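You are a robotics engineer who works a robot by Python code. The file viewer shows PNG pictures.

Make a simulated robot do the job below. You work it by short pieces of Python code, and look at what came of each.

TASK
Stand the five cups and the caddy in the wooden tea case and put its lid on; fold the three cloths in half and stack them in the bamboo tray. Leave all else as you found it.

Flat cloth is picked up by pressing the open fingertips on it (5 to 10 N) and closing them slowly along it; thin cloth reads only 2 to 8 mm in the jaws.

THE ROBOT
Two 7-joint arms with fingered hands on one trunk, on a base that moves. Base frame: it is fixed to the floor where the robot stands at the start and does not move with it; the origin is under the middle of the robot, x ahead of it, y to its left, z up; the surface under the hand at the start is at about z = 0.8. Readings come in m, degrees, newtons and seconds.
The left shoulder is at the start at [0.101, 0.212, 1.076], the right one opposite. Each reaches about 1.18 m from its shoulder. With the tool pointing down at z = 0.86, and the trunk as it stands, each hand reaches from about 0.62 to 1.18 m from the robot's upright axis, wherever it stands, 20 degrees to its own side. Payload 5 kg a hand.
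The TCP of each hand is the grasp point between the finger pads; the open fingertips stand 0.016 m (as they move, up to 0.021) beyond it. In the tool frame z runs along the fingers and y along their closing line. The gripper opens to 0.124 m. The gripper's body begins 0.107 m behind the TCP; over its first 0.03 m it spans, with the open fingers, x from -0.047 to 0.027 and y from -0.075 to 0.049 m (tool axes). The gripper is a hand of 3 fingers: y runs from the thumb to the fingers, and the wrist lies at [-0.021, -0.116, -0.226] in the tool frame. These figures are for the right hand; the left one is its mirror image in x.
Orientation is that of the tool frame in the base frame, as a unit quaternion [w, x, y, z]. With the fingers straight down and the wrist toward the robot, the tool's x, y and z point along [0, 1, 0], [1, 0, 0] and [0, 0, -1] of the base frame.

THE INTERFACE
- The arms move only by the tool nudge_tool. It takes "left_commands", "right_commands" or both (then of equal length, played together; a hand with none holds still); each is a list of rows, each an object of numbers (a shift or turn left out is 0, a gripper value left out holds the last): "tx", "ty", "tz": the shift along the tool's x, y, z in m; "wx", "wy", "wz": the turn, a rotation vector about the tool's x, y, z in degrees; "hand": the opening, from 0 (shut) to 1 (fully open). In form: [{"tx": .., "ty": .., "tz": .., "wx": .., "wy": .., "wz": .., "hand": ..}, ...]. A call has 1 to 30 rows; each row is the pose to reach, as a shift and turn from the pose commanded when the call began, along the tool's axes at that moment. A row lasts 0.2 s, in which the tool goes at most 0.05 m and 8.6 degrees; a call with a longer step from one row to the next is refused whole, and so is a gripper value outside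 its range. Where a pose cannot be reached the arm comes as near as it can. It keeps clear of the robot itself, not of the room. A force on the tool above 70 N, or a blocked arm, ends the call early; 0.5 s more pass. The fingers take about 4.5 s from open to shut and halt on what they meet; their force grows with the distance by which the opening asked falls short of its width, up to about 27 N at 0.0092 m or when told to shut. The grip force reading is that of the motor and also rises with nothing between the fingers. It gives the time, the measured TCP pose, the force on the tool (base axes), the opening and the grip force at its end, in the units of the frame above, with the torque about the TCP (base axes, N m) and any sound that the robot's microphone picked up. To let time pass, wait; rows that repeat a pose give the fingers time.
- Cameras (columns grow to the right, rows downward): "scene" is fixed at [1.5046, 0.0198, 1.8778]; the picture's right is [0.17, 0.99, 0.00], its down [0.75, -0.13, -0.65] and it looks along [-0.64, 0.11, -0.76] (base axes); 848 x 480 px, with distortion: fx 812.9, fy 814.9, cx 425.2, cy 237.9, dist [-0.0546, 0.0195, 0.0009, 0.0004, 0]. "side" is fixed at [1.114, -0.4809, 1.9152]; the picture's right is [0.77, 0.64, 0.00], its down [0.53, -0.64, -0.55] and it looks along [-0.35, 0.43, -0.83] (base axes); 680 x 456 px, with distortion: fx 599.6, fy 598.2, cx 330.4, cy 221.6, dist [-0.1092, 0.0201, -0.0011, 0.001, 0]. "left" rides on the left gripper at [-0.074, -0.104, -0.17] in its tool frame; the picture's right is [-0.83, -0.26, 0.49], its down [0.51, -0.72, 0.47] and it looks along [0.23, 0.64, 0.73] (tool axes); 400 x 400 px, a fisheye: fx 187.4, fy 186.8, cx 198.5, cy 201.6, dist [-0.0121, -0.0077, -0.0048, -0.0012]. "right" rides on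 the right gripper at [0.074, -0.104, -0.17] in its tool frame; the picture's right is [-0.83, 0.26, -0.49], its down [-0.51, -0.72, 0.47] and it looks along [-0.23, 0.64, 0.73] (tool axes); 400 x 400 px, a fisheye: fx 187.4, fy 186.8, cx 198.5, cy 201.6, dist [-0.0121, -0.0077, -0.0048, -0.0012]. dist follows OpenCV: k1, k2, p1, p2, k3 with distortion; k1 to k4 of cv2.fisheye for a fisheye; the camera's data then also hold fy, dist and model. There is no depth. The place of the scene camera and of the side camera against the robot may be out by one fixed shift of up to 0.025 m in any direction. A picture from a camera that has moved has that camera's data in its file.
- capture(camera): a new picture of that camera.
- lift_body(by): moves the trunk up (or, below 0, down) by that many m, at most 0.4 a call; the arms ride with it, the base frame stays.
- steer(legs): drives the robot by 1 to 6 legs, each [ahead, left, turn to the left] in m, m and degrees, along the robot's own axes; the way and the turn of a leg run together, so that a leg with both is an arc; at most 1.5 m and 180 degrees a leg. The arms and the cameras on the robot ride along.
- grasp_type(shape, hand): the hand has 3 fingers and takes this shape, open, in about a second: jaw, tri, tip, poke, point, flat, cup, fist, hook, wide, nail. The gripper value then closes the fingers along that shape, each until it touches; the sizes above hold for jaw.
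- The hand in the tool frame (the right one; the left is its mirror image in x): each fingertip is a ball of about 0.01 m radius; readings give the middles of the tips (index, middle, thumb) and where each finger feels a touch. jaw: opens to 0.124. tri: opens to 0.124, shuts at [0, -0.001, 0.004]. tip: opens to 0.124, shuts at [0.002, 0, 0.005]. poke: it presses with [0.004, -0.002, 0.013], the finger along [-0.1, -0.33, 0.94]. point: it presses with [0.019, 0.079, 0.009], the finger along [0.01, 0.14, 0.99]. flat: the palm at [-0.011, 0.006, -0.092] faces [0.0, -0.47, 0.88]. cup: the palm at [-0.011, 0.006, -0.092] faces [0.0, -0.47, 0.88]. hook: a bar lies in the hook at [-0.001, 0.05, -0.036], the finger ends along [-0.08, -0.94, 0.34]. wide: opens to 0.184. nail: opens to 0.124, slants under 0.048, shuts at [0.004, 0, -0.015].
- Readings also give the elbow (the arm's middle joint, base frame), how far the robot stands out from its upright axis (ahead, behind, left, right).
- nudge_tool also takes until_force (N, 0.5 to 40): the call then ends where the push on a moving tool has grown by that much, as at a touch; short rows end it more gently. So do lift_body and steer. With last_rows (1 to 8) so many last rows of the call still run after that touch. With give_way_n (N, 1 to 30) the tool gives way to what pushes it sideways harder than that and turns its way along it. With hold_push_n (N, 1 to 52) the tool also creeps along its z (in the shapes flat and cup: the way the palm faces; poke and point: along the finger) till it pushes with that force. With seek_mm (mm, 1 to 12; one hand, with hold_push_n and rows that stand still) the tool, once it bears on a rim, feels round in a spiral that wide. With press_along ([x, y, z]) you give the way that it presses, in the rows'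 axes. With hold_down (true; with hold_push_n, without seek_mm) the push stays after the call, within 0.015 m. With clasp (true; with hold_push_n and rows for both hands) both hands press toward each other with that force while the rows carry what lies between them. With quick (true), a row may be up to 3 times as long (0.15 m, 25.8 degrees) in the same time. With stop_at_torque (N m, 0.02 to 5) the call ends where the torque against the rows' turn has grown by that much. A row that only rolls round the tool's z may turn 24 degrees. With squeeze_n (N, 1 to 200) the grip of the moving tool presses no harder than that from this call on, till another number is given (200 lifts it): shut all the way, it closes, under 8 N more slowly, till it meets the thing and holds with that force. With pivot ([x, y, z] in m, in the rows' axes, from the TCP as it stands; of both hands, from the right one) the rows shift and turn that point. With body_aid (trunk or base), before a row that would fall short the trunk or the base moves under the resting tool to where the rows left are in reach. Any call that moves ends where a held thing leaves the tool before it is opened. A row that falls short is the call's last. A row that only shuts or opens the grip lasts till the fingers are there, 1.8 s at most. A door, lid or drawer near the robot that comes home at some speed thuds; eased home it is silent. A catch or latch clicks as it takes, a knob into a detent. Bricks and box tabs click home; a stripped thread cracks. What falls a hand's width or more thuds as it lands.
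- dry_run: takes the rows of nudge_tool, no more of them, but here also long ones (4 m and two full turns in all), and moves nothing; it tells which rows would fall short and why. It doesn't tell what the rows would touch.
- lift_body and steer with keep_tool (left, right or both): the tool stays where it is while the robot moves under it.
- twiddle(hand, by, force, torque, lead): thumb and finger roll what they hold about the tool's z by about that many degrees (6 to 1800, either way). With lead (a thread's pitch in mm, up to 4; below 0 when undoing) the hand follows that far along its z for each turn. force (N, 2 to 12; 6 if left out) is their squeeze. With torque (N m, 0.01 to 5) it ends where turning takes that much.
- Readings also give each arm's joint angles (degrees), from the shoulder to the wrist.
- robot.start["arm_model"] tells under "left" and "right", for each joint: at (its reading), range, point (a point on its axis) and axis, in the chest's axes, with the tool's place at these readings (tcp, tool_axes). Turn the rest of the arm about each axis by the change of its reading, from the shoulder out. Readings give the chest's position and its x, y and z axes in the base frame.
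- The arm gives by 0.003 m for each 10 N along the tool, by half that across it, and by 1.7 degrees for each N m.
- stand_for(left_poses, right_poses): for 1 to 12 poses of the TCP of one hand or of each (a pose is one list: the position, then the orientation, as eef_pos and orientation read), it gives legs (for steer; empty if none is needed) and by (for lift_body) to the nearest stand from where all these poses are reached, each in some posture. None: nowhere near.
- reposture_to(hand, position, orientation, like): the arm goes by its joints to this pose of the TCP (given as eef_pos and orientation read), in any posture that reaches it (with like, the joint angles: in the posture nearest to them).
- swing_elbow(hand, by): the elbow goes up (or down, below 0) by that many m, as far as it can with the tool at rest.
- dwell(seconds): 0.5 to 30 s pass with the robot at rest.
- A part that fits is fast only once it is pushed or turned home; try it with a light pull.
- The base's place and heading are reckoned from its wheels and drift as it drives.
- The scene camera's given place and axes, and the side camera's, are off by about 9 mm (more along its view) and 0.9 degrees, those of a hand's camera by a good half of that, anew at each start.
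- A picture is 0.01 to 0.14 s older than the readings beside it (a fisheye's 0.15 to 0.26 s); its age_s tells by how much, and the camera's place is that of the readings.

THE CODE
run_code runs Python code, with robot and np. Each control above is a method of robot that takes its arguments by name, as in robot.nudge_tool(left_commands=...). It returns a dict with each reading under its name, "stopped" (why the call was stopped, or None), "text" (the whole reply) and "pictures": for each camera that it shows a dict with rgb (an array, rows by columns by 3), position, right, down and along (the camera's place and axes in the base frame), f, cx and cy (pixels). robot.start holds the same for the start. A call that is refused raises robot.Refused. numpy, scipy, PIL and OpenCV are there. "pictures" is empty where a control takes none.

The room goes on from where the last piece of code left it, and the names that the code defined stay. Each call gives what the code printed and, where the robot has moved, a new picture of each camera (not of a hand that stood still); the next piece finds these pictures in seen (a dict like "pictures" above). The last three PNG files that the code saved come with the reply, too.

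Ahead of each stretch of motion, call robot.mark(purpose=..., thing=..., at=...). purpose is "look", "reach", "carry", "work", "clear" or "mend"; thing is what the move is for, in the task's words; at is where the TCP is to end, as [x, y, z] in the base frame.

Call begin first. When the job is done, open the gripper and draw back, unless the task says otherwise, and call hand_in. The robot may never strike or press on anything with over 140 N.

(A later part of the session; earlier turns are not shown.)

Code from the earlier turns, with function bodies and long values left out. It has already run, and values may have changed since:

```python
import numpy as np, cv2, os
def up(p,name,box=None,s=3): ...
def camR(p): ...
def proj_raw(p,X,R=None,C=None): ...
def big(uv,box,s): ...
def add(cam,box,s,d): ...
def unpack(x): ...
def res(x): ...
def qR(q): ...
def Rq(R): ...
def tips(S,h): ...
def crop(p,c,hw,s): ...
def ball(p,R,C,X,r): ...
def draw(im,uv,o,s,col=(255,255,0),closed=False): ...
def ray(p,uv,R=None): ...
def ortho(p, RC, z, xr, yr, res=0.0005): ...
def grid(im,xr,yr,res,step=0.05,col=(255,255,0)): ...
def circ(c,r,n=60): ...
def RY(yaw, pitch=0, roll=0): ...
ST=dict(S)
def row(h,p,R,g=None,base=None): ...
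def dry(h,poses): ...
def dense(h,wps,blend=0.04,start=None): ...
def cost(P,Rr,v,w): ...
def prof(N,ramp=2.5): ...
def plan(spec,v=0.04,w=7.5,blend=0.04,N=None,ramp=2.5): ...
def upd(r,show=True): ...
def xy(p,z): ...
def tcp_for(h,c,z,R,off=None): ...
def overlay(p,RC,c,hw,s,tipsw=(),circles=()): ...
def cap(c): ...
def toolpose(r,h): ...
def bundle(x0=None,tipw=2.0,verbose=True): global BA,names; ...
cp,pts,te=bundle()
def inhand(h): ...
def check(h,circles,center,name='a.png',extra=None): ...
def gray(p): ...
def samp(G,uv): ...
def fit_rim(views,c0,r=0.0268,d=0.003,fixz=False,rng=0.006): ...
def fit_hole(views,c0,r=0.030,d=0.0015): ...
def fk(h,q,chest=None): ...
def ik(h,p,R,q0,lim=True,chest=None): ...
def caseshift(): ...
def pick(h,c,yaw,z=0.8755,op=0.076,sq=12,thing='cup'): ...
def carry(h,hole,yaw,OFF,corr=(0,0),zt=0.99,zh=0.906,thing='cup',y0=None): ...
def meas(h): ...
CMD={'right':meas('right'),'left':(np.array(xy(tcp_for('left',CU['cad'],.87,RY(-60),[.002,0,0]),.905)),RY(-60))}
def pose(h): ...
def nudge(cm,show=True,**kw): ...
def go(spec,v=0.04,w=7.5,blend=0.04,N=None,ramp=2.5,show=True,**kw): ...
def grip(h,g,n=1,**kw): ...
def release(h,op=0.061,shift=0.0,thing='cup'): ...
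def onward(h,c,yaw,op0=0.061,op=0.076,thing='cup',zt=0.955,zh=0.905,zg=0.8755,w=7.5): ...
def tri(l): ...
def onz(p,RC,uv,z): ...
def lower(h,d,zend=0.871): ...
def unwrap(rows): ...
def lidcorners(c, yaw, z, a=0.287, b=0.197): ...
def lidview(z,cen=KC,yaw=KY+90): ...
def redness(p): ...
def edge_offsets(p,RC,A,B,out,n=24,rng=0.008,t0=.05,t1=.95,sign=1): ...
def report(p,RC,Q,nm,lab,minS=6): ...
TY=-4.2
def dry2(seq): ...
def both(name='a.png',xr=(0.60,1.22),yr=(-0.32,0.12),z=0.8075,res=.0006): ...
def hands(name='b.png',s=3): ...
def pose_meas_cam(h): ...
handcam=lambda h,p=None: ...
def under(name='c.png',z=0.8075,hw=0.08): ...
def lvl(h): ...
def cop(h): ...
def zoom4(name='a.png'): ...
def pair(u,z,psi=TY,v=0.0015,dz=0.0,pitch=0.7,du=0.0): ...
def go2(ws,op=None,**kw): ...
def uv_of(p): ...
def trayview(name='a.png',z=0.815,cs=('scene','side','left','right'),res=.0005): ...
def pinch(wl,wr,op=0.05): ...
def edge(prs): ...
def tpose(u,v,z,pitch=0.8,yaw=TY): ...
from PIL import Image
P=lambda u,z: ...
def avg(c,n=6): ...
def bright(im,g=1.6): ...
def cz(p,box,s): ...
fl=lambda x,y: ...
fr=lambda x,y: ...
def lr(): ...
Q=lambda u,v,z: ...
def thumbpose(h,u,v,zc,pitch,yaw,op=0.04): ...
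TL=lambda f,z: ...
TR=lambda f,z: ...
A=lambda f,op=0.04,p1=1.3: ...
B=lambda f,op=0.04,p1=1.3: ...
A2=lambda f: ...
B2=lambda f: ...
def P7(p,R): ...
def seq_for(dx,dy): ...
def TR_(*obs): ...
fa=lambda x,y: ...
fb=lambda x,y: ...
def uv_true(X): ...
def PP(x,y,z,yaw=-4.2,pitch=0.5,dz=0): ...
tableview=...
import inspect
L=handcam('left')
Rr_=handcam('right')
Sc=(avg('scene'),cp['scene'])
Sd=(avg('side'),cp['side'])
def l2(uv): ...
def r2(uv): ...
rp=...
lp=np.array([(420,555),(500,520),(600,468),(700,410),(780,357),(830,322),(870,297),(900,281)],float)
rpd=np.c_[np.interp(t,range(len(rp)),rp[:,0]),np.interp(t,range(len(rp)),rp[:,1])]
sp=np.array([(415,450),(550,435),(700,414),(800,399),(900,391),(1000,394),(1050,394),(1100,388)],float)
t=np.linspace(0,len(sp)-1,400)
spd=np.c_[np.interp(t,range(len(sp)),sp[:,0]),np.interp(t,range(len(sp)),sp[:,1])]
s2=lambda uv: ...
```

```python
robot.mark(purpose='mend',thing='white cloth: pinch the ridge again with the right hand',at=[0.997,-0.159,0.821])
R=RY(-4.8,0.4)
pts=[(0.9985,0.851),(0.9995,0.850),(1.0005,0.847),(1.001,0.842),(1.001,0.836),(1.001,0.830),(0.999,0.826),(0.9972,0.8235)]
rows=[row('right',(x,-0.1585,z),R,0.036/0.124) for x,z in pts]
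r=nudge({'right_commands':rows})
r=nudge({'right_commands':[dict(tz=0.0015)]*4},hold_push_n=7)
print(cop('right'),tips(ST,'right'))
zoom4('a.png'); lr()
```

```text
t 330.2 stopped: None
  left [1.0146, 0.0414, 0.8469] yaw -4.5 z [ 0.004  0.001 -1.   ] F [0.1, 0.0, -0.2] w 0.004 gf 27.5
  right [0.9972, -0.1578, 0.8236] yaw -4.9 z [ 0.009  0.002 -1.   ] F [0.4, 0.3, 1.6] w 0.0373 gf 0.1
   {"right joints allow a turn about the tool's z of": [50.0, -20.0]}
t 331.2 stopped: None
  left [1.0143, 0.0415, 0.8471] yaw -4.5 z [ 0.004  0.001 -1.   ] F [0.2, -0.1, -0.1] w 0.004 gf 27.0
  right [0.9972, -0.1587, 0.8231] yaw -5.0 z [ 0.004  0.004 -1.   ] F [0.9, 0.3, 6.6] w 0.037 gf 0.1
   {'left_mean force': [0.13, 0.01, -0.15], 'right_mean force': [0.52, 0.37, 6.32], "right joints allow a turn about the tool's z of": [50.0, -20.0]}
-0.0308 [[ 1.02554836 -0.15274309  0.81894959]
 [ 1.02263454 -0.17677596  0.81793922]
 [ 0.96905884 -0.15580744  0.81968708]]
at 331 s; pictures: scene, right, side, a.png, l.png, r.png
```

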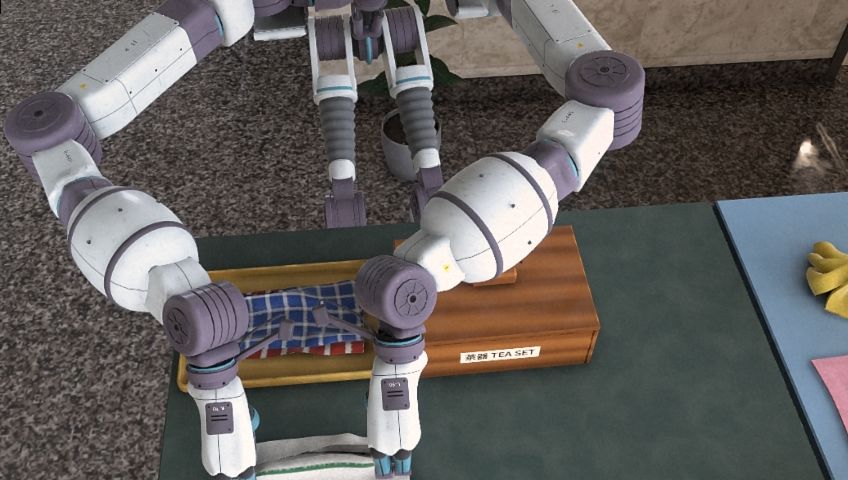

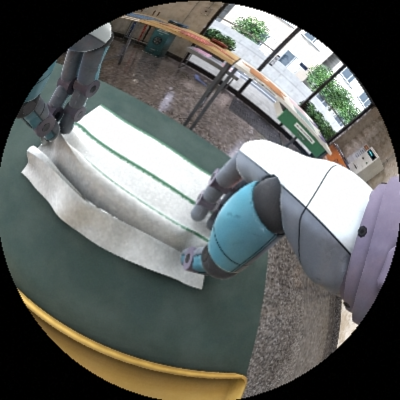

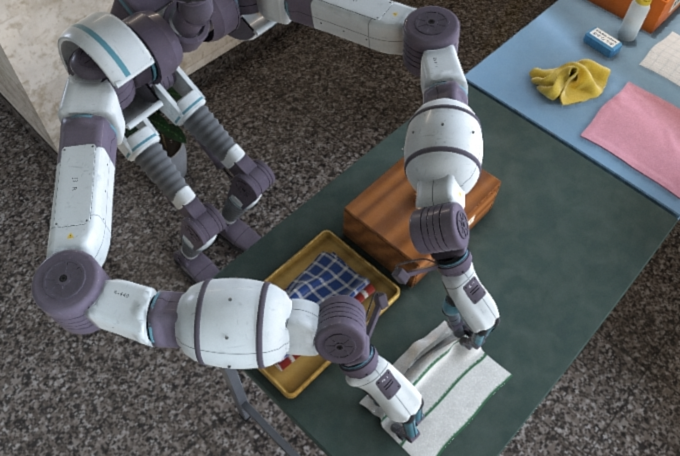

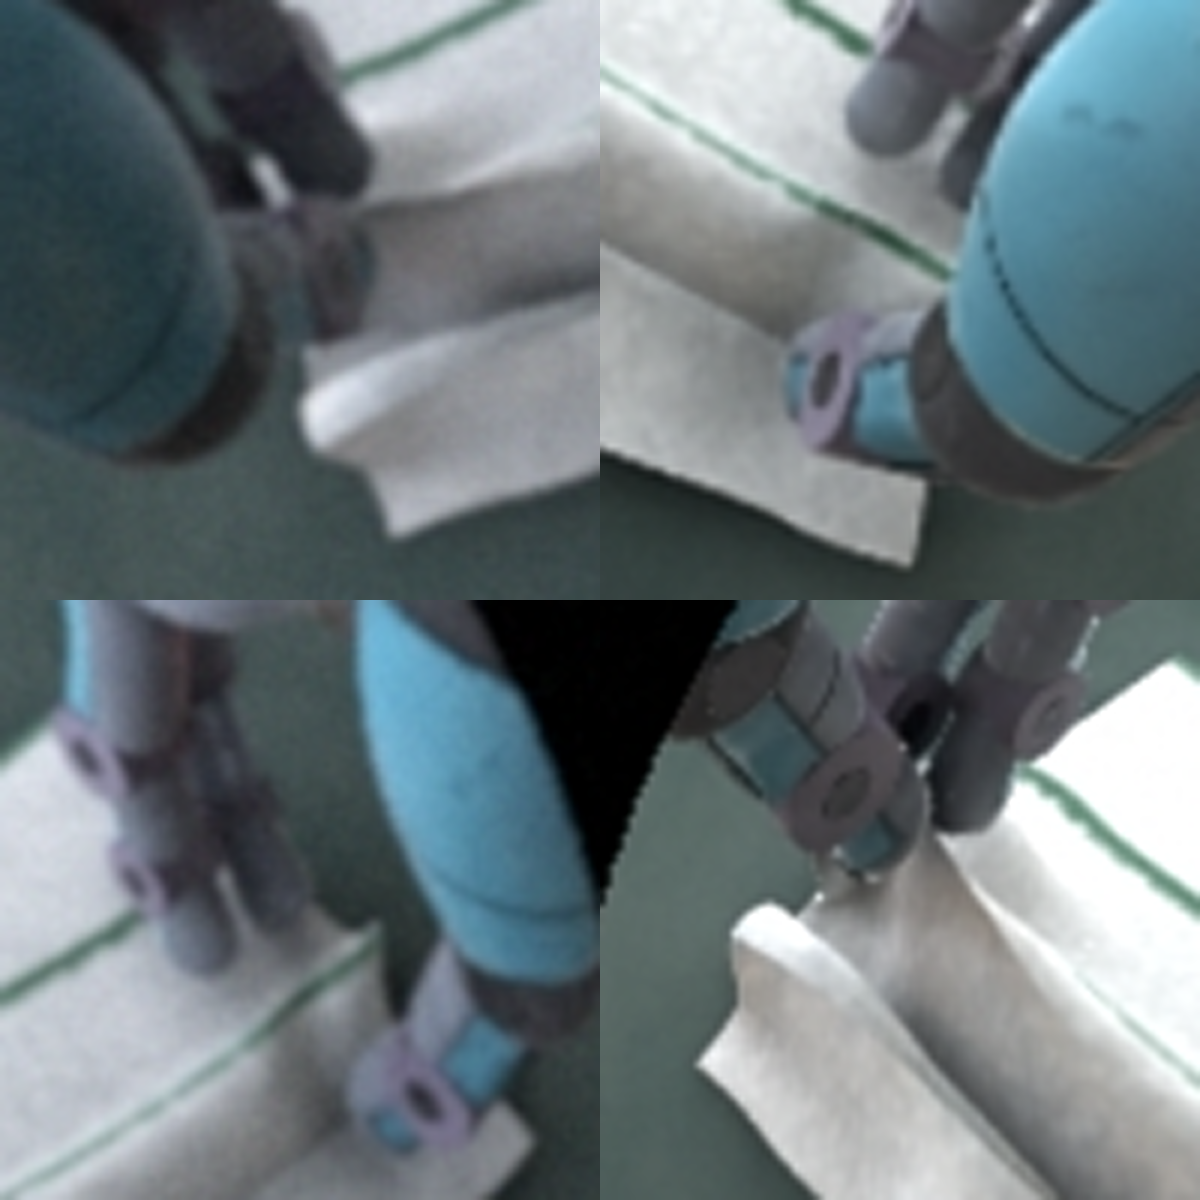

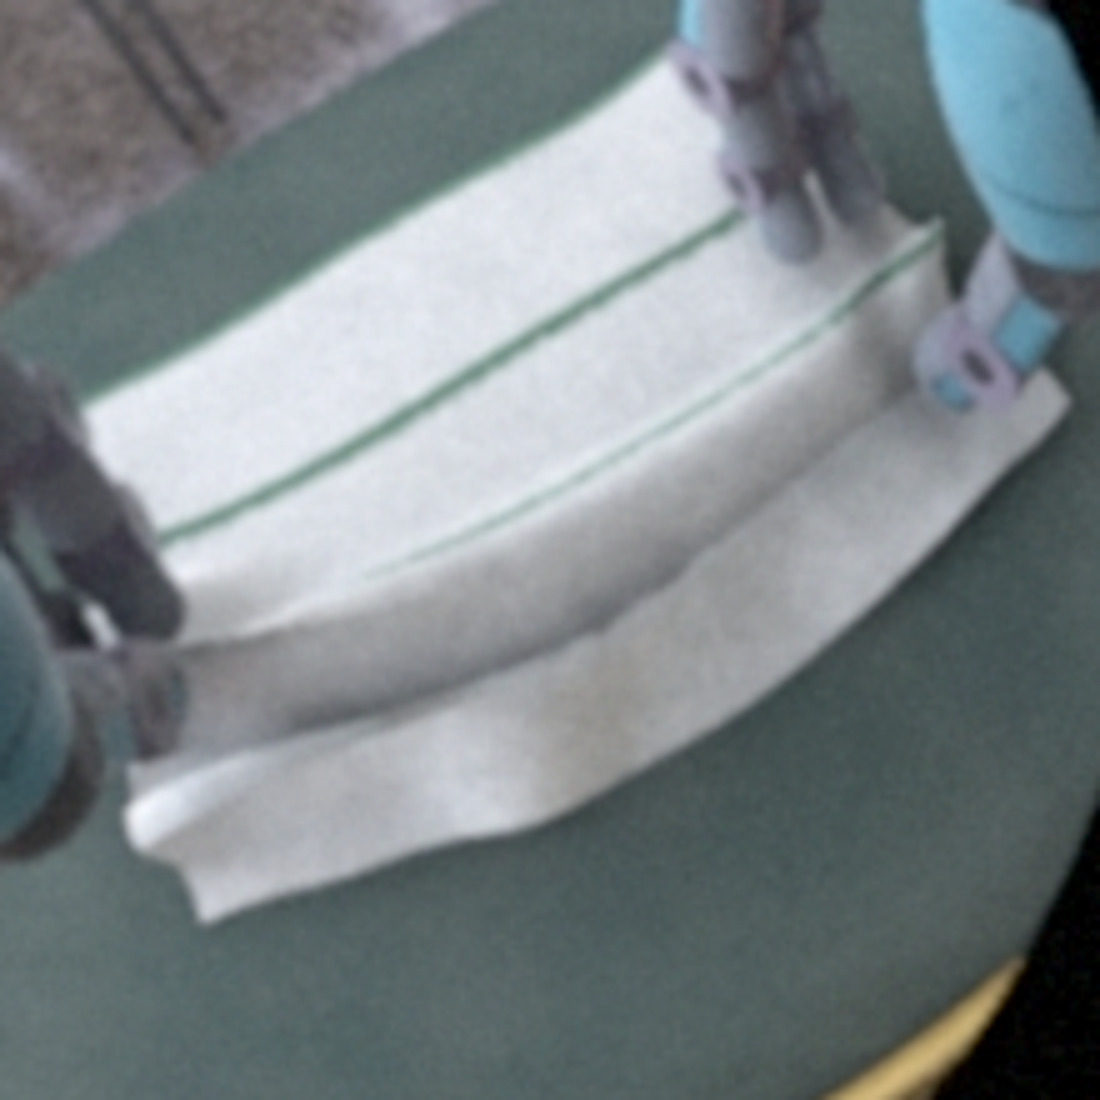

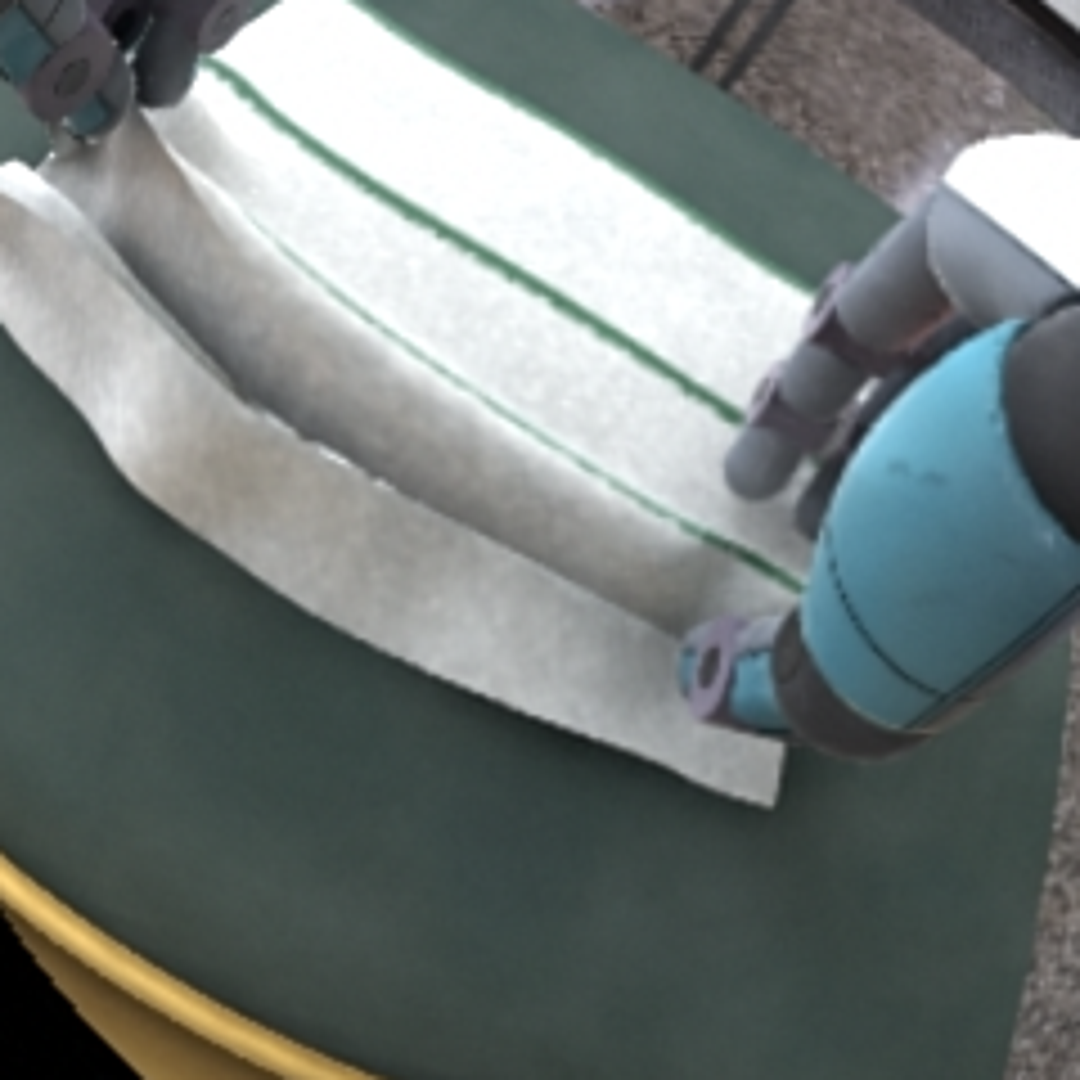

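```python
rows=[dict(wx=0.9)]+[dict(wx=w,hand=g/0.124) for w,g in((0.9,0.031),(0.9,0.026),(0.8,0.021),(0.6,0.016))]+[dict(wx=0.4,hand=0.0)]*4
r=nudge({'right_commands':rows},hold_push_n=7)
print(cop('right'),tips(ST,'right'))
zoom4('a.png'); lr()
```

```text
t 334.1 stopped: None
  left [1.0147, 0.0415, 0.8469] yaw -4.5 z [ 0.004  0.001 -1.   ] F [0.1, -0.1, -0.2] w 0.004 gf 26.7
  right [0.9978, -0.1584, 0.8219] yaw -4.9 z [-0.003 -0.003 -1.   ] F [1.1, 1.2, 6.8] w 0.0069 gf 22.2
   {'left_mean force': [0.08, -0.09, -0.17], 'right_mean force': [2.06, 0.95, 6.7], "right joints allow a turn about the tool's z of": [50.0, -20.0]}
-0.026 [[ 1.00323414 -0.14995227  0.8166611 ]
 [ 1.00217139 -0.1738489   0.81692884]
 [ 0.97404911 -0.15555129  0.81896228]]
at 335 s; pictures: scene, right, side, a.png, l.png, r.png
```

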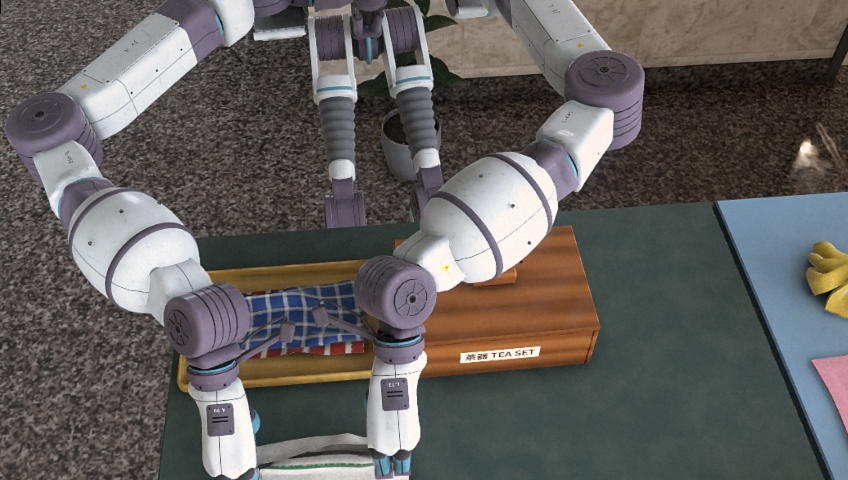

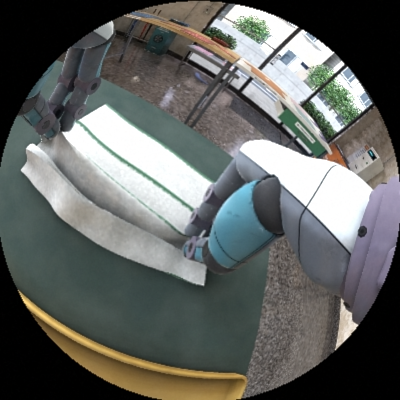

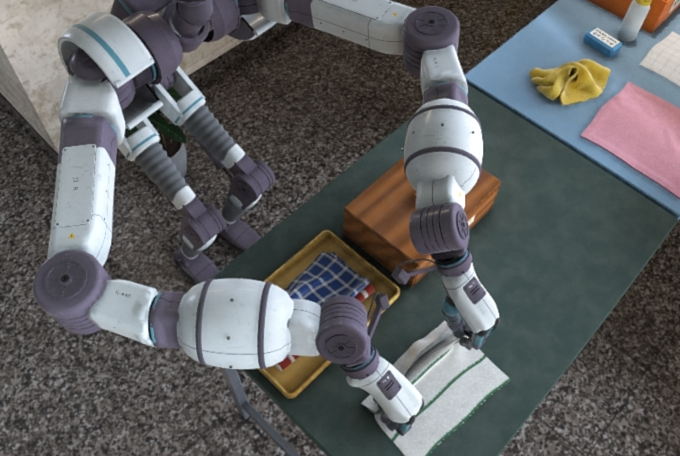

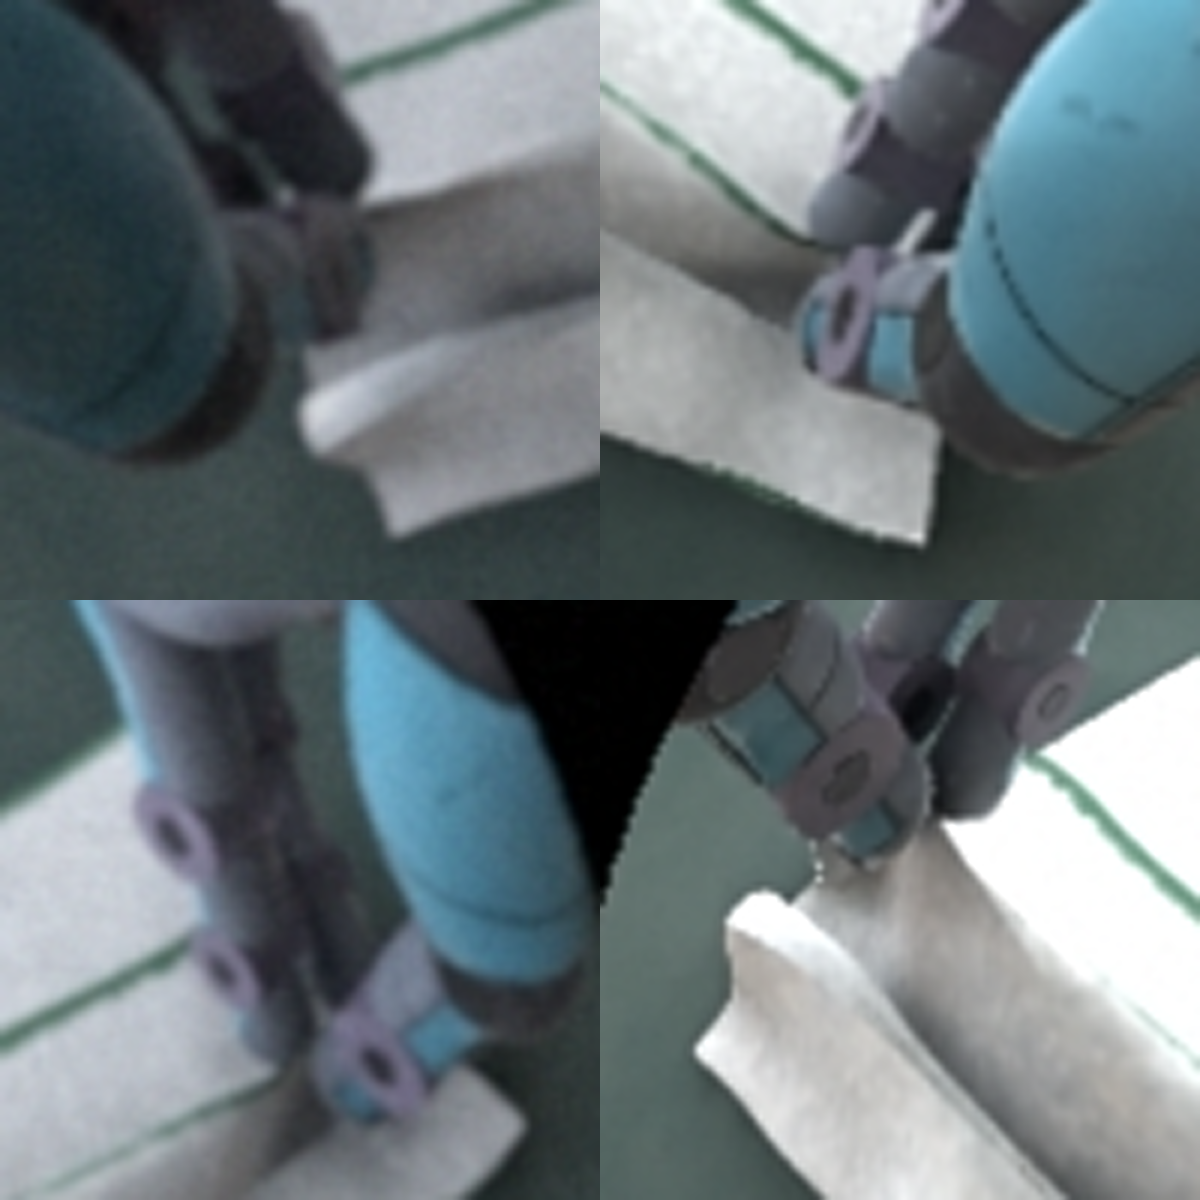

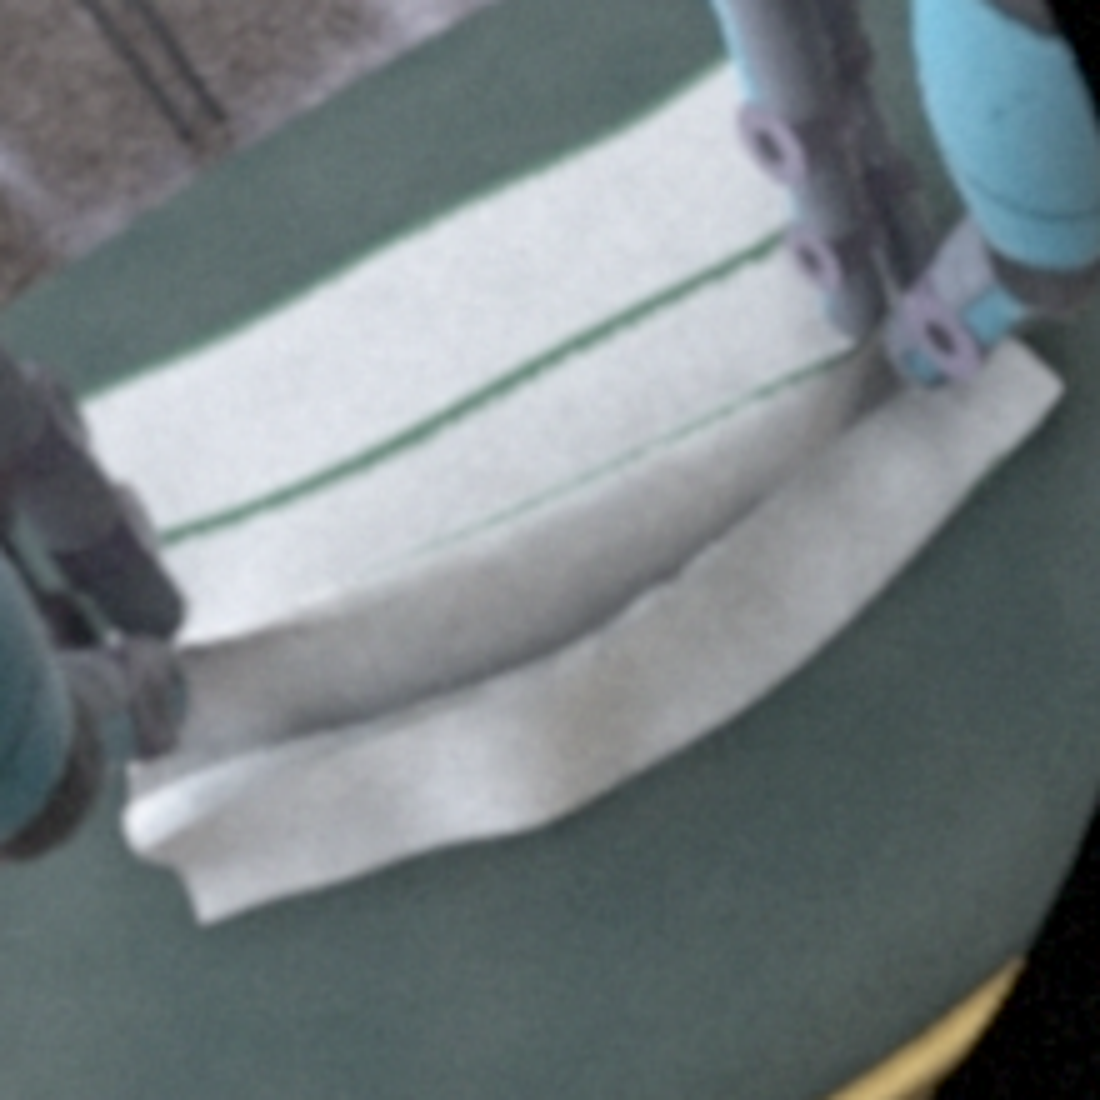

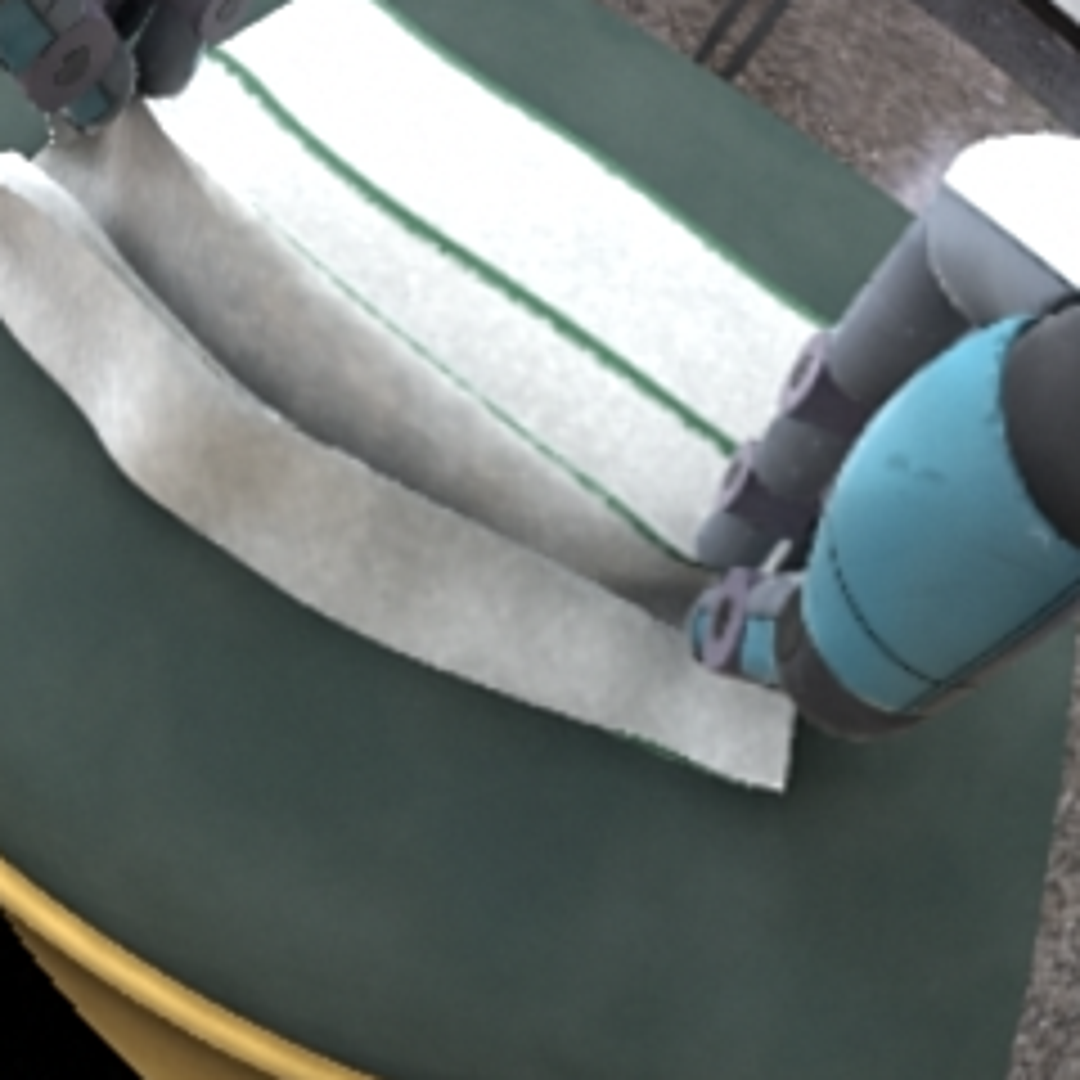

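```python
for h in('left','right'): CMD[h]=meas(h)
robot.mark(purpose='carry',thing='white cloth: lift it by its middle',at=[0.997,-0.1585,0.88])
zr=(0.003,0.008,0.016,0.026,0.038,0.05,0.058); zl=(0,0,0,0.003,0.013,0.025,0.033)
cm={'right_commands':[dict(tz=-z,hand=0.0) for z in zr],'left_commands':[dict(tz=-z,hand=0.0) for z in zl]}
r=nudge(cm)
print(tips(ST,'right'))
zoom4('a.png'); lr()
```

```text
t 337.0 stopped: None
  left [1.0148, 0.0412, 0.8802] yaw -4.5 z [ 0.003  0.003 -1.   ] F [0.2, -0.1, 0.0] w 0.004 gf 27.1
  right [0.9974, -0.1586, 0.8757] yaw -4.9 z [-0.002 -0.004 -1.   ] F [-0.5, 0.3, 0.4] w 0.0 gf 26.7
   {"left joints allow a turn about the tool's z of": [90.0, -80.0], "right joints allow a turn about the tool's z of": [130.0, -20.0]}
[[ 0.99865857 -0.14979341  0.87156116]
 [ 0.9960068  -0.17465499  0.87216926]
 [ 0.97953429 -0.15506175  0.87231369]]
at 337 s; pictures: scene, right, left, side, a.png, l.png, r.png
```

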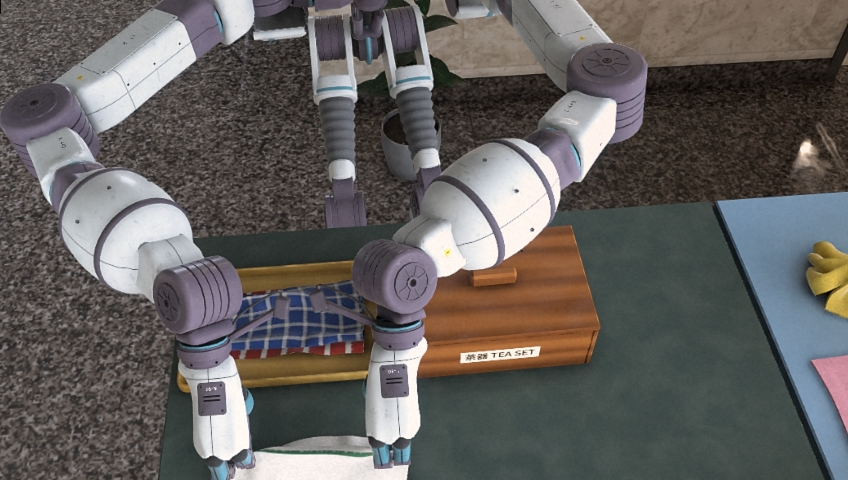

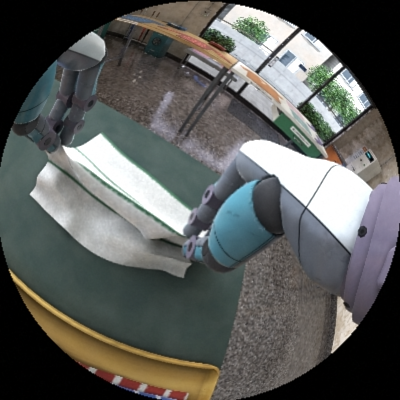

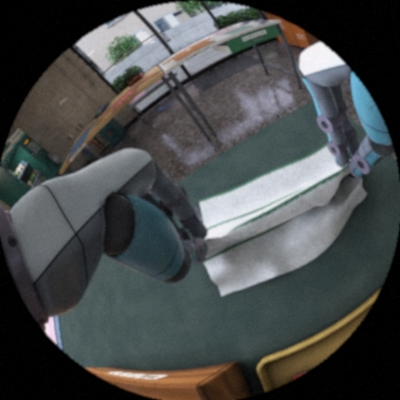

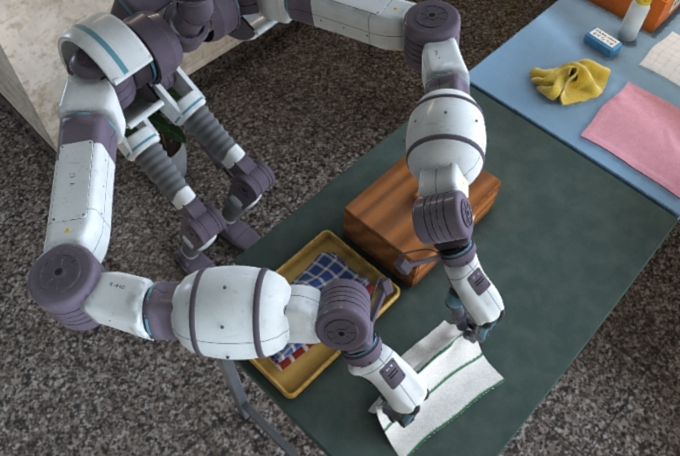

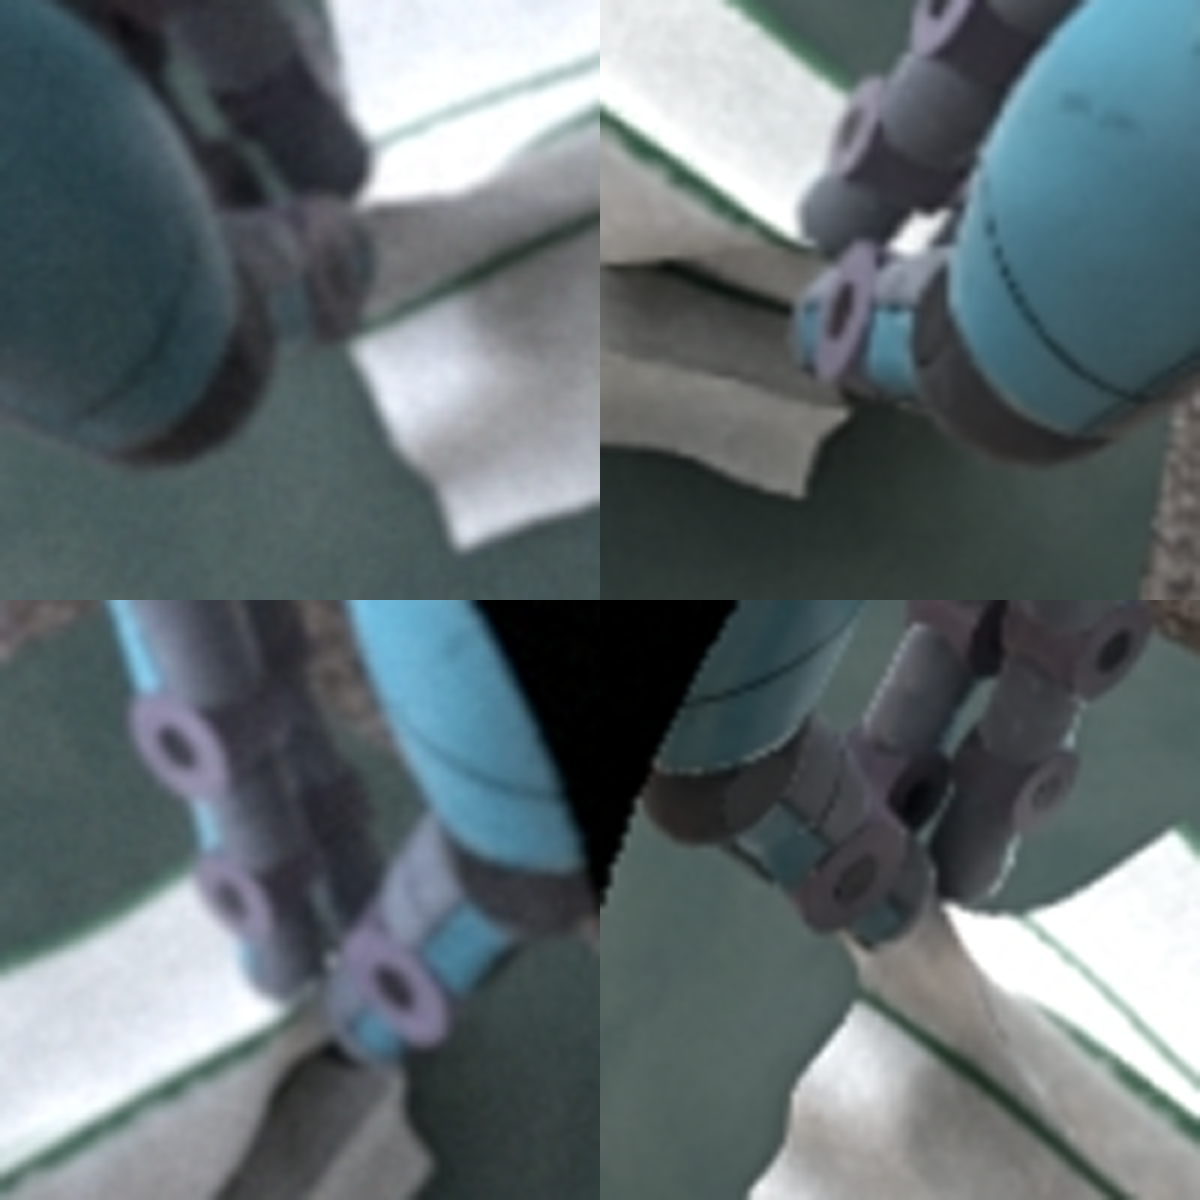

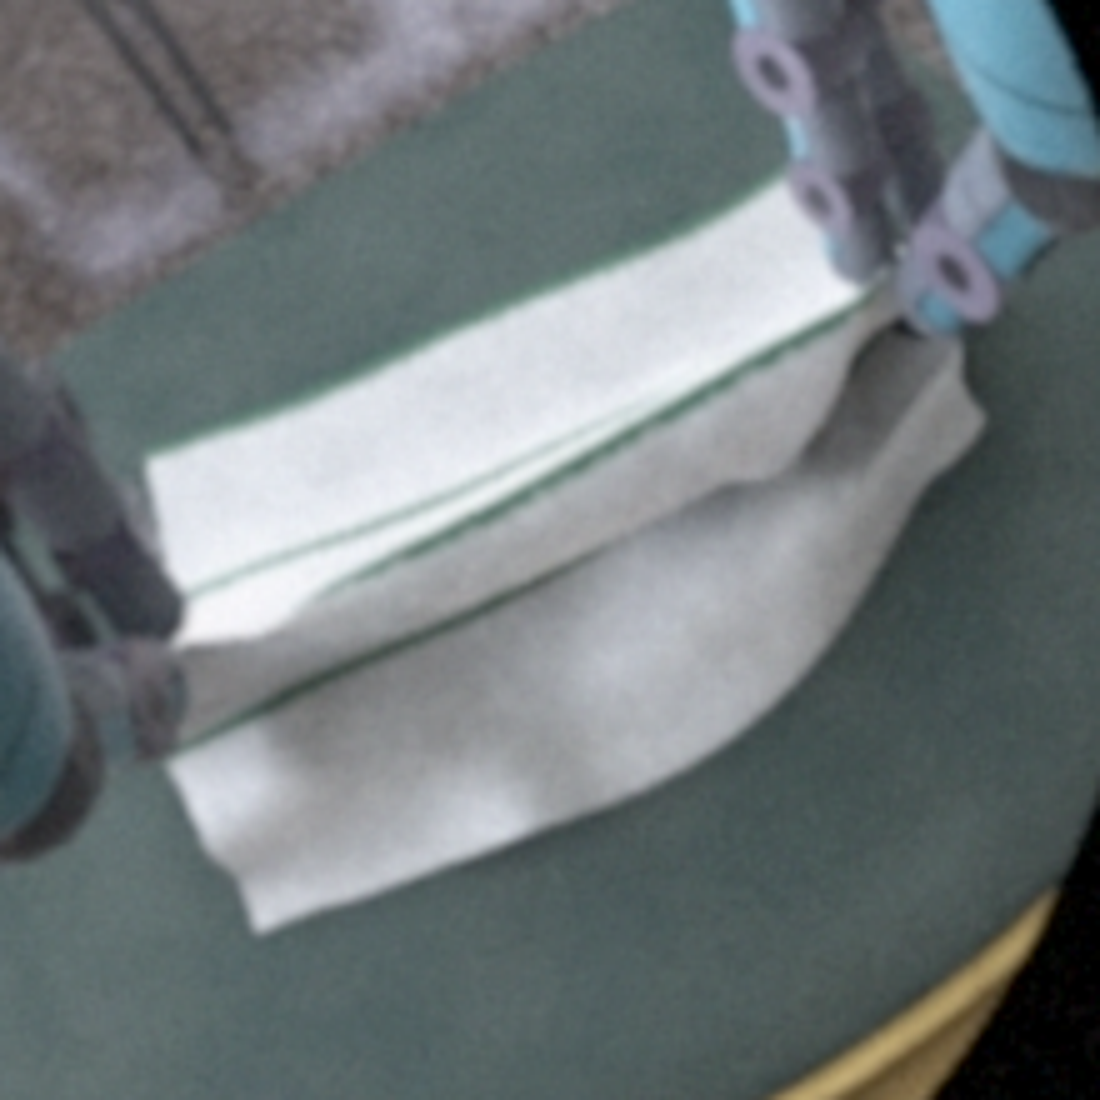

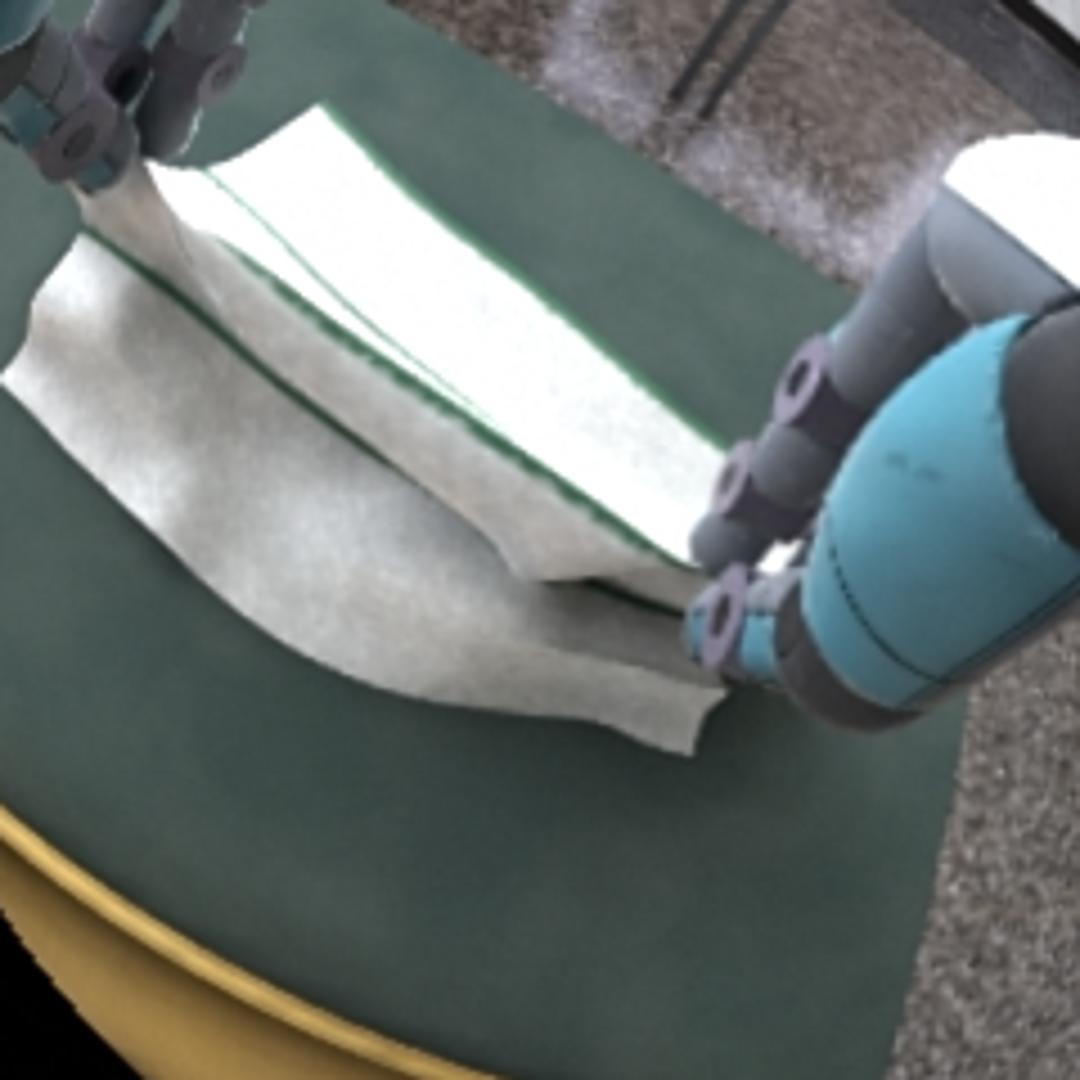

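```python
OFF={}
for h in('left','right'):
    p,R=meas(h); T=tips(ST,h); OFF[h]=R.T@((T[0]+T[2])/2-p); print(h,OFF[h].round(4),((T[0]+T[2])/2).round(4))
Pl,Pr=[meas(h)[0]+meas(h)[1]@OFF[h] for h in('left','right')]
DP=float(np.linalg.norm((Pl-Pr)[:2])); print(DP)
def PQ(x,y,z,yaw=TY,pitch=0.5,dz=0.0):
    b=np.radians(yaw); n=np.array([-np.sin(b),np.cos(b)]); M=np.array([x,y]); R=RY(TY,pitch); out=[]
    for h,s in(('left',1),('right',-1)):
        o=R@OFF[h]; out.append((np.array([*(M+s*n*DP/2-o[:2]),z+s*dz/2]),R))
    return tuple(out)
W=[PQ(1.003,-0.058,0.92,-7.5),PQ(0.99,-0.062,0.965,-5),PQ(0.93,-0.085,0.99)]
print([ (a[0].round(4),b[0].round(4)) for a,b in W])
```

```text
left [-0.0051  0.0061  0.0019] [1.0205 0.0357 0.8784]
right [ 0.0055 -0.0088  0.0037] [ 0.9891 -0.1524  0.8719]
0.19072590365135333
[(array([1.0097, 0.042 , 0.92  ]), array([ 0.9989, -0.1586,  0.92  ])), (array([0.9926, 0.0385, 0.965 ]), array([ 0.99  , -0.1631,  0.965 ])), (array([0.9313, 0.0156, 0.99  ]), array([ 0.9314, -0.1862,  0.99  ]))]
at 337 s; pictures: none, as the robot has not moved
```

```python
robot.mark(purpose='carry',thing='white cloth to the bamboo tray',at=W[-1][1][0].round(3).tolist())
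r=go2(W,v=0.018,blend=0.04)
zoom4('a.png')
Sc=(avg('scene'),cp['scene']); Sd=(avg('side'),cp['side'])
Image.fromarray(Sc[0]['rgb'][260:480,130:430]).resize((1200,880),Image.BICUBIC).save('b.png')
Image.fromarray(Sd[0]['rgb'][250:456,300:520]).resize((1100,1030),Image.BICUBIC).save('c.png')
```

```text
t 339.6 stopped: None
  left [0.9317, 0.0144, 0.9896] yaw -4.2 z [ 0.007  0.001 -1.   ] F [0.1, -0.2, -0.2] w 0.004 gf 26.9
  right [0.9303, -0.1873, 0.9859] yaw -4.0 z [ 0.01   0.001 -1.   ] F [-0.1, 0.5, 0.3] w 0.0 gf 27.1
   {"left joints allow a turn about the tool's z of": [130.0, -100.0], "right joints allow a turn about the tool's z of": [150.0, -20.0]}
at 341 s; pictures: scene, right, left, side, a.png, b.png, c.png
```

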